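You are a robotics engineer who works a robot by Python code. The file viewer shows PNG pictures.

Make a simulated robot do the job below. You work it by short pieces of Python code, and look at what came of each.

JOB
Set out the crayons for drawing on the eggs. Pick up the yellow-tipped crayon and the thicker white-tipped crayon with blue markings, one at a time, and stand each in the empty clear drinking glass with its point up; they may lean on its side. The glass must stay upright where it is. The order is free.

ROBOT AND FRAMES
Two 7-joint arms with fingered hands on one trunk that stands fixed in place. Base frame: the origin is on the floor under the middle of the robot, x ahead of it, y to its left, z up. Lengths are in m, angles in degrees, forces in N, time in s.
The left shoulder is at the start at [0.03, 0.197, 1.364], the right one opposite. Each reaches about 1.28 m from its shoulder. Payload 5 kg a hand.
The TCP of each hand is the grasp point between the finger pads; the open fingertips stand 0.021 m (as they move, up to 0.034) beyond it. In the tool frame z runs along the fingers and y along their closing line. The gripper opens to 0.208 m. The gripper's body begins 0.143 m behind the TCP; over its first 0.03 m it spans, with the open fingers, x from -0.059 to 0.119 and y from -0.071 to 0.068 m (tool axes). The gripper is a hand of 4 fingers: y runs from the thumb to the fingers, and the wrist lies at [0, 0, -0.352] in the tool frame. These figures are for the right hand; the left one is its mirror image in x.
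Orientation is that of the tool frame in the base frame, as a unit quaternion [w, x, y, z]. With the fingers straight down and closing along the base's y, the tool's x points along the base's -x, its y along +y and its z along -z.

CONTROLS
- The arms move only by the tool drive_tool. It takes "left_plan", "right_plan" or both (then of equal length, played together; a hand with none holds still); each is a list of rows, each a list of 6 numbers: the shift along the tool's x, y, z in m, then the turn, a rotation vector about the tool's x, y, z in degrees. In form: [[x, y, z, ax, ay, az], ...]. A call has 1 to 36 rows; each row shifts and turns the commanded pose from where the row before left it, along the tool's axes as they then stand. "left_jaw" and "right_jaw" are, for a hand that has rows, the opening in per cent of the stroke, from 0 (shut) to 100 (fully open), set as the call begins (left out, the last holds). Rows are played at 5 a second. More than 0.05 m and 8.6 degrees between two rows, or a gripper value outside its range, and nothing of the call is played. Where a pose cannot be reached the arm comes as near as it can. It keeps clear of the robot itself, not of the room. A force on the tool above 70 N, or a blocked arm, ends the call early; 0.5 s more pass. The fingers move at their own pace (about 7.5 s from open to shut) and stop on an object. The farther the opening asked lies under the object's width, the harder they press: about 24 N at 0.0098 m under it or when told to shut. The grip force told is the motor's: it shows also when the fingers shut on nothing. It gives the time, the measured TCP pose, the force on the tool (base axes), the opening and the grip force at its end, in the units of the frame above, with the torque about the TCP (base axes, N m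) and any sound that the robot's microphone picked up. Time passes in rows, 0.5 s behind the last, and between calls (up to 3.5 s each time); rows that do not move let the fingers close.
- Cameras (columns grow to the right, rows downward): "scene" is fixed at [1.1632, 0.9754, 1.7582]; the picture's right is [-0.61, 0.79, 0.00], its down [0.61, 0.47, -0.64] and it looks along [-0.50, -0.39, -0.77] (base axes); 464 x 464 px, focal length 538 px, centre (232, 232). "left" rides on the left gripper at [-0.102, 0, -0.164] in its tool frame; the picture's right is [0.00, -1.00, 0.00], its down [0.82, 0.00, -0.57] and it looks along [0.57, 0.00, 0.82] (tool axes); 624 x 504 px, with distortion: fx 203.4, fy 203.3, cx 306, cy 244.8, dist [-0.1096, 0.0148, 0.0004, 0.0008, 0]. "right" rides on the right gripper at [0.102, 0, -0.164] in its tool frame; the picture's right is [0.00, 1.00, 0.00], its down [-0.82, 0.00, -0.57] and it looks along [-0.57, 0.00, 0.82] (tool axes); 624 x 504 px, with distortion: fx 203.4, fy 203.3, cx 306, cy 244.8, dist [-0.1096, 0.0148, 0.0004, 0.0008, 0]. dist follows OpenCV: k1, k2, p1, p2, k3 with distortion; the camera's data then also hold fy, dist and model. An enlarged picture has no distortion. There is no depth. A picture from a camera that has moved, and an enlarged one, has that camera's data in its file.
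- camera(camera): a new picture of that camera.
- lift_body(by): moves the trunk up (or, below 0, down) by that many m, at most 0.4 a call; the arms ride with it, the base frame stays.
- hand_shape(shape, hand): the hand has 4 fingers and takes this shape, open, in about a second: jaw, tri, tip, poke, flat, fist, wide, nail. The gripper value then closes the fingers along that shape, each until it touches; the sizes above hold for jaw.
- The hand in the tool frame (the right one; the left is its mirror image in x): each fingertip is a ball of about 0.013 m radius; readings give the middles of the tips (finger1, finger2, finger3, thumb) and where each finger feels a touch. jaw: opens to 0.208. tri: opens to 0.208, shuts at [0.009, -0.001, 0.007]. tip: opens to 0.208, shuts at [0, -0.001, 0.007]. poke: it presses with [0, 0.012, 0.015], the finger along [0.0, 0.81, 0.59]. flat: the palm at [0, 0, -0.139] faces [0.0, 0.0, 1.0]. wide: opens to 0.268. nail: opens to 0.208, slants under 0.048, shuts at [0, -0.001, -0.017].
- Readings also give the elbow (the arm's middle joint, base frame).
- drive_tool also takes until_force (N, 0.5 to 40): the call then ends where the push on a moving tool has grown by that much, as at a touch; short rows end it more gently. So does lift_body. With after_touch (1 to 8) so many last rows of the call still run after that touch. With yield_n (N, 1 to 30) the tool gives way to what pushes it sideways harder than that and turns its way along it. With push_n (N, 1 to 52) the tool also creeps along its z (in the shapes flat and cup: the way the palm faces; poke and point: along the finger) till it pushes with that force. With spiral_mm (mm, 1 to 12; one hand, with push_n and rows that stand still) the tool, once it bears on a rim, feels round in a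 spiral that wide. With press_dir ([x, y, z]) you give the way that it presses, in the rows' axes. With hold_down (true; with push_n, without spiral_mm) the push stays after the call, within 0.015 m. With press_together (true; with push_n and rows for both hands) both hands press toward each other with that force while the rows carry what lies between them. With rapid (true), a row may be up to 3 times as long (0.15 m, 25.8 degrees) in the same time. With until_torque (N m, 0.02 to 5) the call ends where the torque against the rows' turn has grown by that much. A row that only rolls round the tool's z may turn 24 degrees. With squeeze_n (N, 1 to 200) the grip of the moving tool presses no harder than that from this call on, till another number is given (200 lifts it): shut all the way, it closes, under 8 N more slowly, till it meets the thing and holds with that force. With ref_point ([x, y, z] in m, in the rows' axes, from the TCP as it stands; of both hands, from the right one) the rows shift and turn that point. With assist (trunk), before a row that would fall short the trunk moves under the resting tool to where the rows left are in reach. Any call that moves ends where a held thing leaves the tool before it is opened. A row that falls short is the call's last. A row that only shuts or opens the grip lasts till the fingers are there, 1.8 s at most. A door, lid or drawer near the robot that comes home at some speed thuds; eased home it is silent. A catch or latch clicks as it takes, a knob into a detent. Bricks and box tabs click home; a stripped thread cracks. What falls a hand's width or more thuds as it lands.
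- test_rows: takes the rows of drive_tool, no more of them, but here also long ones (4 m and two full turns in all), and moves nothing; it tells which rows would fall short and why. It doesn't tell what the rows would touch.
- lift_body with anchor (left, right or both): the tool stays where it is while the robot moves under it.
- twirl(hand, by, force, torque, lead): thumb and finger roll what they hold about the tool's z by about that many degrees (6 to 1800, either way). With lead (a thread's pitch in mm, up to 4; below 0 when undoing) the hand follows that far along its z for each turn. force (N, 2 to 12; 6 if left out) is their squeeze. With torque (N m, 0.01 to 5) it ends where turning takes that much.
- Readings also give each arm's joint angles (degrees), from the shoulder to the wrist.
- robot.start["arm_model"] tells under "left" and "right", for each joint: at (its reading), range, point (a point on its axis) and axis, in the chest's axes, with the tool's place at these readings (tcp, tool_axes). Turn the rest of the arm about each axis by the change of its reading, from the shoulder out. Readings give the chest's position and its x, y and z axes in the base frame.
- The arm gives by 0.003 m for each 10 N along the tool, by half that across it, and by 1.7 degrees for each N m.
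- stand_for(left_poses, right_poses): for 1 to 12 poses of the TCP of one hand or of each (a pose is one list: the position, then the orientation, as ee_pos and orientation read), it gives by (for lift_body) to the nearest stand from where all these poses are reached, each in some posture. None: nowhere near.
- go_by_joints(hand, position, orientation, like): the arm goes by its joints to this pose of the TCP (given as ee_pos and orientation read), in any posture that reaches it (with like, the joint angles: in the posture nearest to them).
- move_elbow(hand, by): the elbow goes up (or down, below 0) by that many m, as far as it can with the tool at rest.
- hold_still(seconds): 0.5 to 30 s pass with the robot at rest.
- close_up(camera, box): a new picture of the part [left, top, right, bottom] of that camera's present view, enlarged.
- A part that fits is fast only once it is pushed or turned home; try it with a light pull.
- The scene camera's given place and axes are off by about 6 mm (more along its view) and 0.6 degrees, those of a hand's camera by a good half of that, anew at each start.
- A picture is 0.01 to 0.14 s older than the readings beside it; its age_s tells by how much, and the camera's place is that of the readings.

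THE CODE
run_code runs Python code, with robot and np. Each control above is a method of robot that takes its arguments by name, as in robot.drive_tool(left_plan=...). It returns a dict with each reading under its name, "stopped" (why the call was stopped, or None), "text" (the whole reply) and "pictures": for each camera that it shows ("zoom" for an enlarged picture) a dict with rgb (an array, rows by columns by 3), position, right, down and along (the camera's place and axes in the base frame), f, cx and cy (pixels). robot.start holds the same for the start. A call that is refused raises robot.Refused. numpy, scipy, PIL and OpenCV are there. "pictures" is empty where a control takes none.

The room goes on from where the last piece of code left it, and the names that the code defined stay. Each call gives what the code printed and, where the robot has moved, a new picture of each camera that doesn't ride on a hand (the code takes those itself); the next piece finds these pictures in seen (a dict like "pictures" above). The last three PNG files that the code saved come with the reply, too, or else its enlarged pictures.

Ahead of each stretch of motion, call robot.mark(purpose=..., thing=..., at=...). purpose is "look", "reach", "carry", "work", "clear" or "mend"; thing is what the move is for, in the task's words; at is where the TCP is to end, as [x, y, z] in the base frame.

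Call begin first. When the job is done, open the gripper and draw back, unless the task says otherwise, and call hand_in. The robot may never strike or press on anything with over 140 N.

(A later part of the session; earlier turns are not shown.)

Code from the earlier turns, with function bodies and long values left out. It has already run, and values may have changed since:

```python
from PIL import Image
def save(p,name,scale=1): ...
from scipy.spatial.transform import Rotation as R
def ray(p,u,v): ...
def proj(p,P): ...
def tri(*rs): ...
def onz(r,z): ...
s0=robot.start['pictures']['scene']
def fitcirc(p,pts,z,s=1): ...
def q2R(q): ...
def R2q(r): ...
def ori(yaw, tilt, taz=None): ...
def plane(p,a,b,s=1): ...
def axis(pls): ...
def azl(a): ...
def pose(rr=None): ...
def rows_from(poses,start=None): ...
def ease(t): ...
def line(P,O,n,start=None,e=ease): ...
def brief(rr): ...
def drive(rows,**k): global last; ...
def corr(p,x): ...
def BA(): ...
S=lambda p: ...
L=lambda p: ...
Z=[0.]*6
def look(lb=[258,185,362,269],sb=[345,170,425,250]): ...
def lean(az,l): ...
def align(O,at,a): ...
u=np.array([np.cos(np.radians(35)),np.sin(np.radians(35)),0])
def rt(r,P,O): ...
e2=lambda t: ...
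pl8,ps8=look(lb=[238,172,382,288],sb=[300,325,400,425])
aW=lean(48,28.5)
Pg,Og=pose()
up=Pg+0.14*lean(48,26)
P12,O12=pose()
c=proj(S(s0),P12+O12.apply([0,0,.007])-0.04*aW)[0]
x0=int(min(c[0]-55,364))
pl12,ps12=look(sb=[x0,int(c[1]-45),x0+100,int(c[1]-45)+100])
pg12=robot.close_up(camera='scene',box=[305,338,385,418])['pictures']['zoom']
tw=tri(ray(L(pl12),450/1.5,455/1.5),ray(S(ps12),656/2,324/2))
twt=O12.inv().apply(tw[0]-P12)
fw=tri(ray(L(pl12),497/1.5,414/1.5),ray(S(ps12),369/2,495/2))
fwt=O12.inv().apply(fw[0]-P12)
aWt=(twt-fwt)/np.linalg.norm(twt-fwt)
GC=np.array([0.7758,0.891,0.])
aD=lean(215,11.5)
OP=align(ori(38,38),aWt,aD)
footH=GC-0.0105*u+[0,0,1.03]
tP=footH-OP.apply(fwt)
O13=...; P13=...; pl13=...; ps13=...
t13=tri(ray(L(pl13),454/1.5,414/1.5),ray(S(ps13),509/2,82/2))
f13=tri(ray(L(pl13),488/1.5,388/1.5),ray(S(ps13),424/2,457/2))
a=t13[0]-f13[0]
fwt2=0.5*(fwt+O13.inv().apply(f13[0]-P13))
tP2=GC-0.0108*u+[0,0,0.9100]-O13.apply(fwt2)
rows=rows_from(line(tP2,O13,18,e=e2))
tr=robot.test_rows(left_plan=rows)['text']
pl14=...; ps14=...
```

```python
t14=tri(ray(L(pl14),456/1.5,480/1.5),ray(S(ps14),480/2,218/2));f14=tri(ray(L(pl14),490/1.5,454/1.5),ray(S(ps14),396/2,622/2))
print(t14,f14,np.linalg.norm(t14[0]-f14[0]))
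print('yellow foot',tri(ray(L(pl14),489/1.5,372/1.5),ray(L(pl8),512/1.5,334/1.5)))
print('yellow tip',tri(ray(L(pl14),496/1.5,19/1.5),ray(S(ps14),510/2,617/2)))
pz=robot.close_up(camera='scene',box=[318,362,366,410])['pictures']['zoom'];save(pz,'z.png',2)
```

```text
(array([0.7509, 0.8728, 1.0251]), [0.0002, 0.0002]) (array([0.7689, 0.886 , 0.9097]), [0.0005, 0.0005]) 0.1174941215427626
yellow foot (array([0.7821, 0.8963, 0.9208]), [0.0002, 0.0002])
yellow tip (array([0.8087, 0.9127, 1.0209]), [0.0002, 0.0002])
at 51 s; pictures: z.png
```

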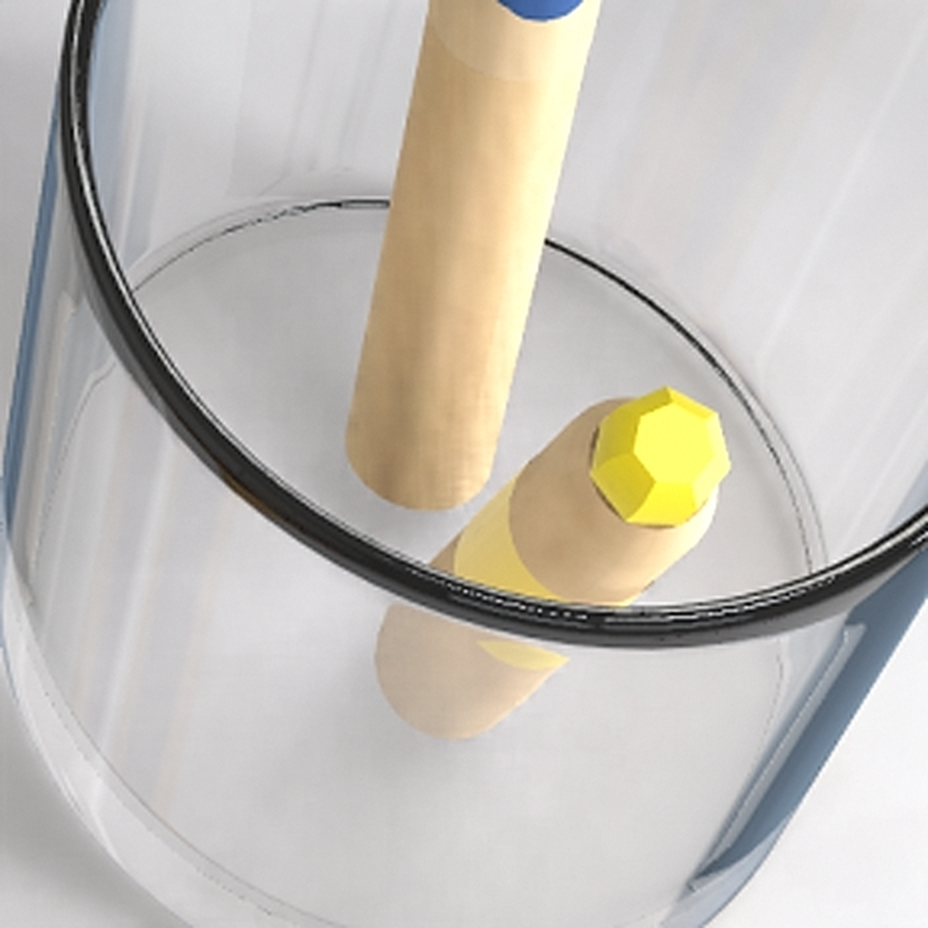

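```python
P,O=pose()
end=P+np.array([0,0,0.16])-0.12*u
c1=P+np.array([0,0,0.13])
ps=[]
for i in range(1,17):
    t=ease(i/16);ps.append(((1-t)**2*P+2*t*(1-t)*c1+t*t*end,O))
rows=[Z]*4+rows_from(ps)
tr=robot.test_rows(left_plan=rows)['text'];print(tr)
Oe=ori(38,22);rv=(O.inv()*Oe).as_rotvec()
ps=[(p,O*R.from_rotvec(rv*ease((i+1)/16)**1.5)) for i,(p,_) in enumerate(ps)]
rows=[Z]*4+rows_from(ps)
tr=robot.test_rows(left_plan=rows)['text'];print(tr)
if 'every row' in tr:
    robot.mark(purpose='clear',thing='white-tipped crayon with blue markings',at=end.tolist())
    drive(rows,left_jaw=60)
    lf=robot.camera(camera='left')['pictures']['left'];c=proj(L(lf),GC+[0,0,0.97])[0]
    pl15,ps15=look(lb=[int(c[0]-52),int(c[1]-42),int(c[0]+52),int(c[1]+42)],sb=[300,325,400,425])
```

```text
every row is in reach
left fingertips at the last pose, as now bent (base frame): [[0.6, 0.918, 1.202], [0.645, 0.82, 1.169], [0.554, 0.886, 1.154], [0.667, 0.79, 1.169]]
every row is in reach
left fingertips at the last pose, as now bent (base frame): [[0.604, 0.923, 1.183], [0.643, 0.818, 1.167], [0.55, 0.881, 1.155], [0.666, 0.789, 1.169]]
{'stopped': None, 'clock': 57.1, 'left_ee_pos': [0.6522, 0.8023, 1.173], 'left_orientation': [0.182, -0.319, 0.928, 0.063], 'left_ft_force': [-0.2, 0.1, -0.6], 'left_moment': [0.01, -0.02, -0.02], 'left_gripper_width': 0.1257, 'left_gripper_force': 0.1, 'left_shape': 'tip', 'left_fingertips': [[-0.0374, 0.1634, -0.0187], [-0.0002, 0.0754, 0.0092], [0.0377, 0.1612, -0.0159], [0.0004, -0.0775, 0.0065]], 'left_joint angles': [22.8, 27.1, -25.7, 83.8, 0.2, 34.9, 82.3], 'left_elbow': [0.2574, 0.4458, 1.706], "left joints allow a turn about the tool's z of": [290.0, -130.0]}
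>> left joints allow a turn about the tool's z of: [290.0, -130.0]
at 57 s; pictures: scene, zl.png, zs.png
```

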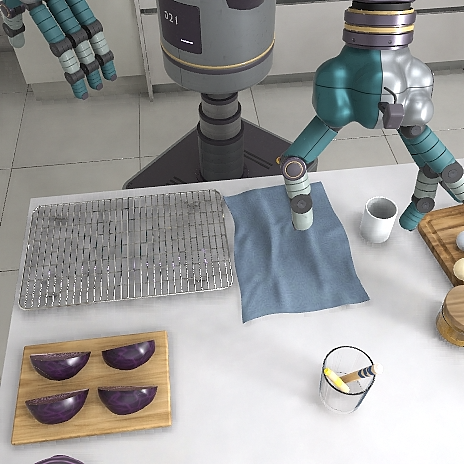

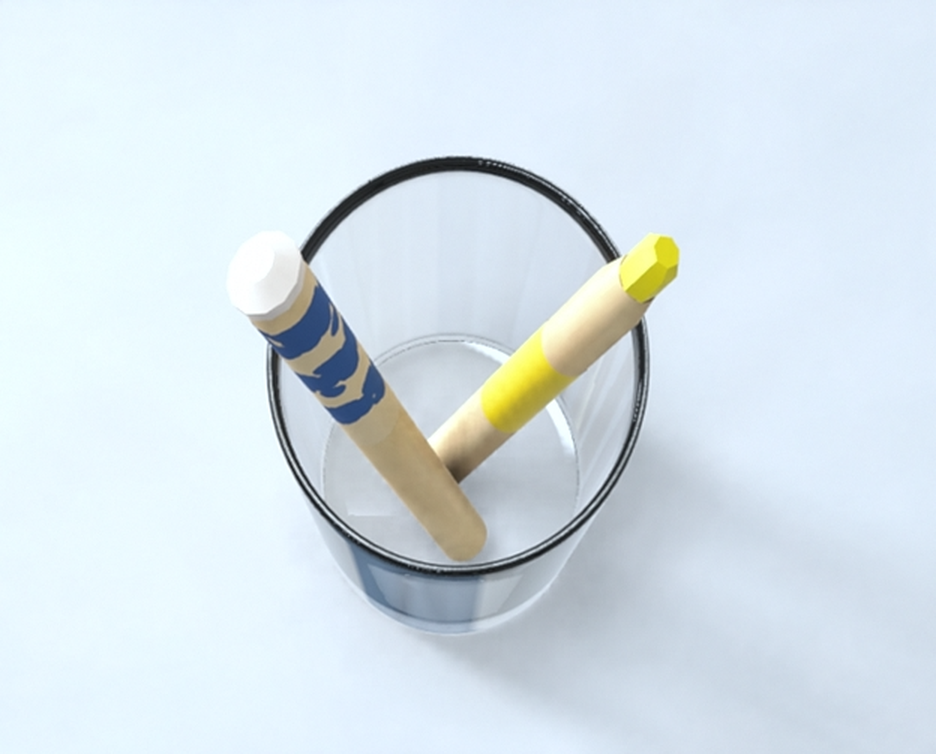

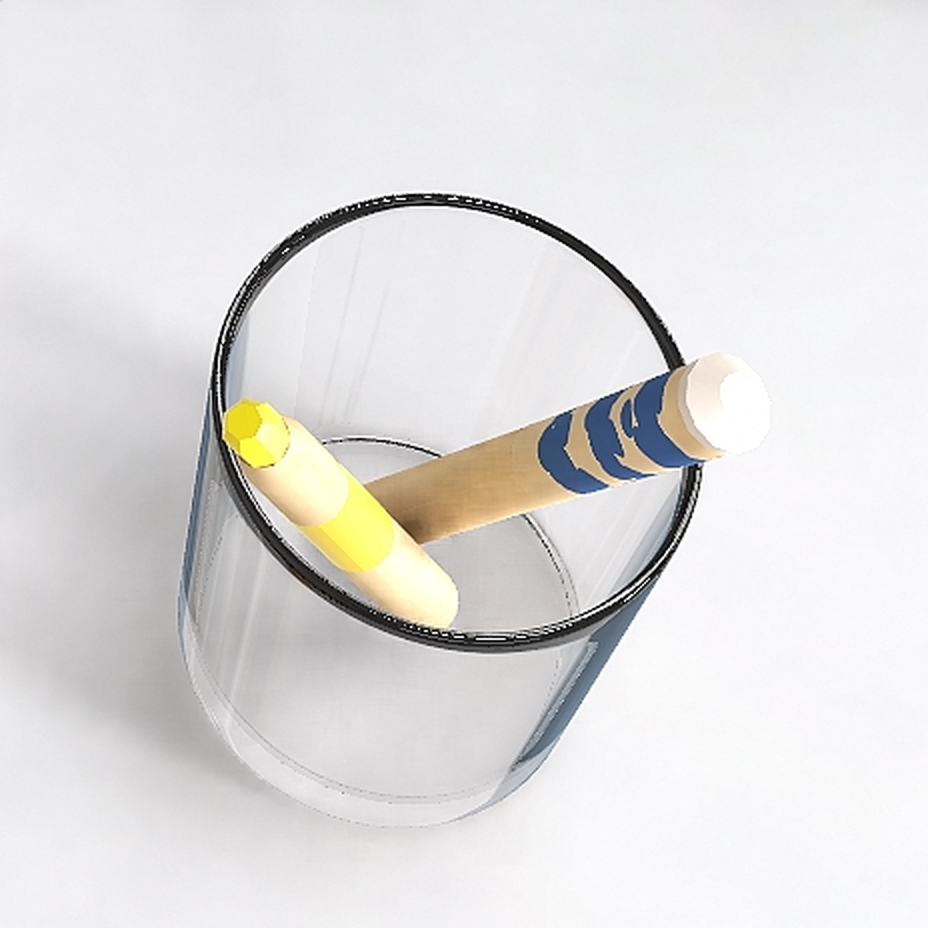

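```python
print('glass',fitcirc(S(ps15),[(211,395),(230,305),(290,235),(420,193),(480,195),(580,238),(665,330),(700,490),(670,560),(600,622),(500,642),(390,620),(290,562),(232,480)],0.99,2))
for nm,a,b,f in (('yellow',(666,252),(241,418),(432,476)),('white',(262,261),(743,397),(464,538))):
    t=tri(ray(L(pl15),a[0]/1.5,a[1]/1.5),ray(S(ps15),b[0]/2,b[1]/2))[0];ft_=onz(ray(L(pl15),f[0]/1.5,f[1]/1.5),0.912);v=t-ft_
    print(nm,t,ft_,np.linalg.norm(v),azl(v/np.linalg.norm(v)))
robot.hold_still(seconds=1.0)
pl16,ps16=look(lb=[int(c[0]-52),int(c[1]-42),int(c[0]+52),int(c[1]+42)],sb=[300,325,400,425])
sf=robot.camera(camera='scene')['pictures']['scene']
Image.fromarray(np.hstack([s0['rgb'],sf['rgb']]).astype(np.uint8)).save('cmp.png')
```

```text
glass (array([0.7752, 0.893 , 0.04  ]), np.float64(0.0008326993712543945))
yellow [0.8092 0.87   1.0139] [0.7711 0.8978 0.912 ] 0.11229138554919378 (-36.1, 24.9)
white [0.7587 0.9305 1.0164] [0.7647 0.8821 0.912 ] 0.11523550274292167 (97.0, 25.0)
at 58 s; pictures: scene, zl.png, zs.png, cmp.png
```

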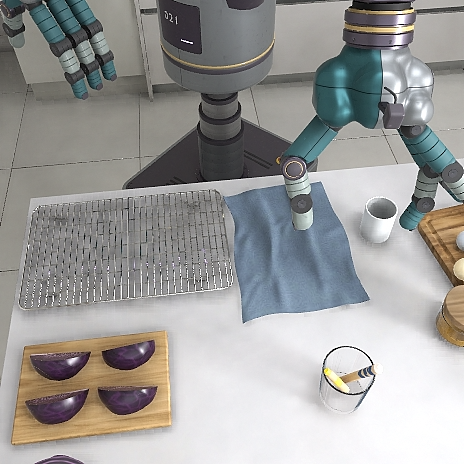

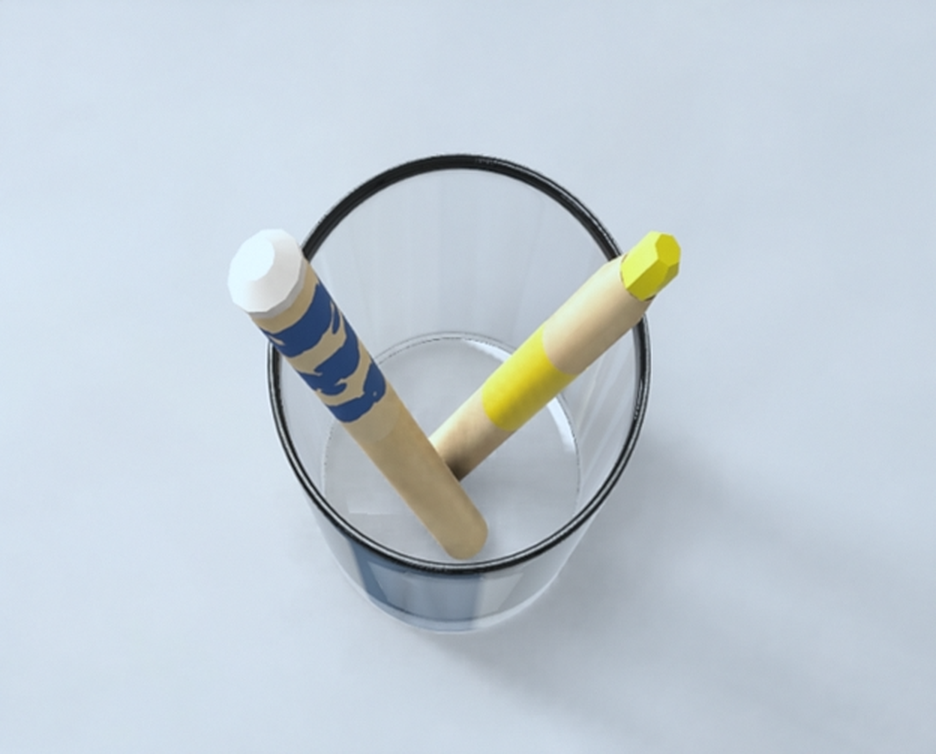

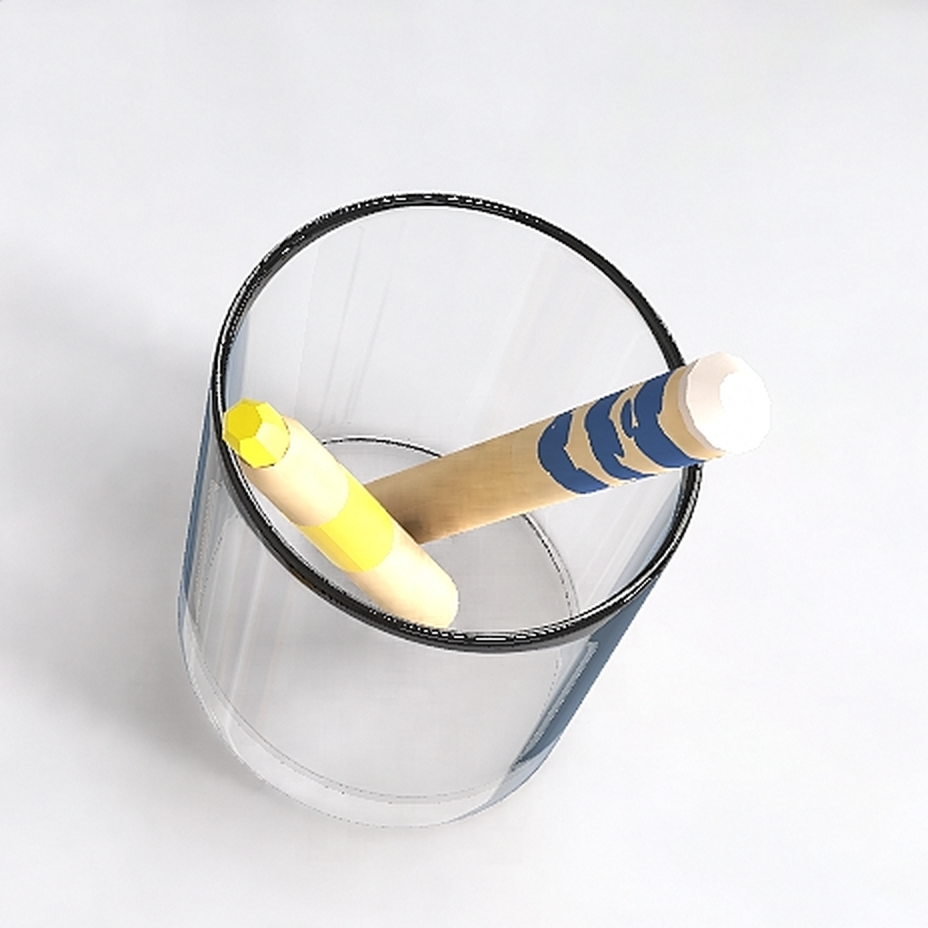

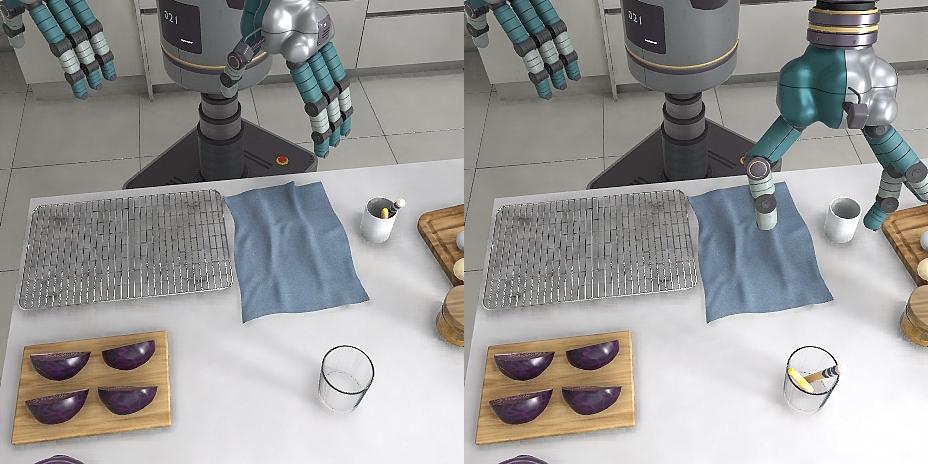

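Request:
hand_in()

```text
Handed in.
```

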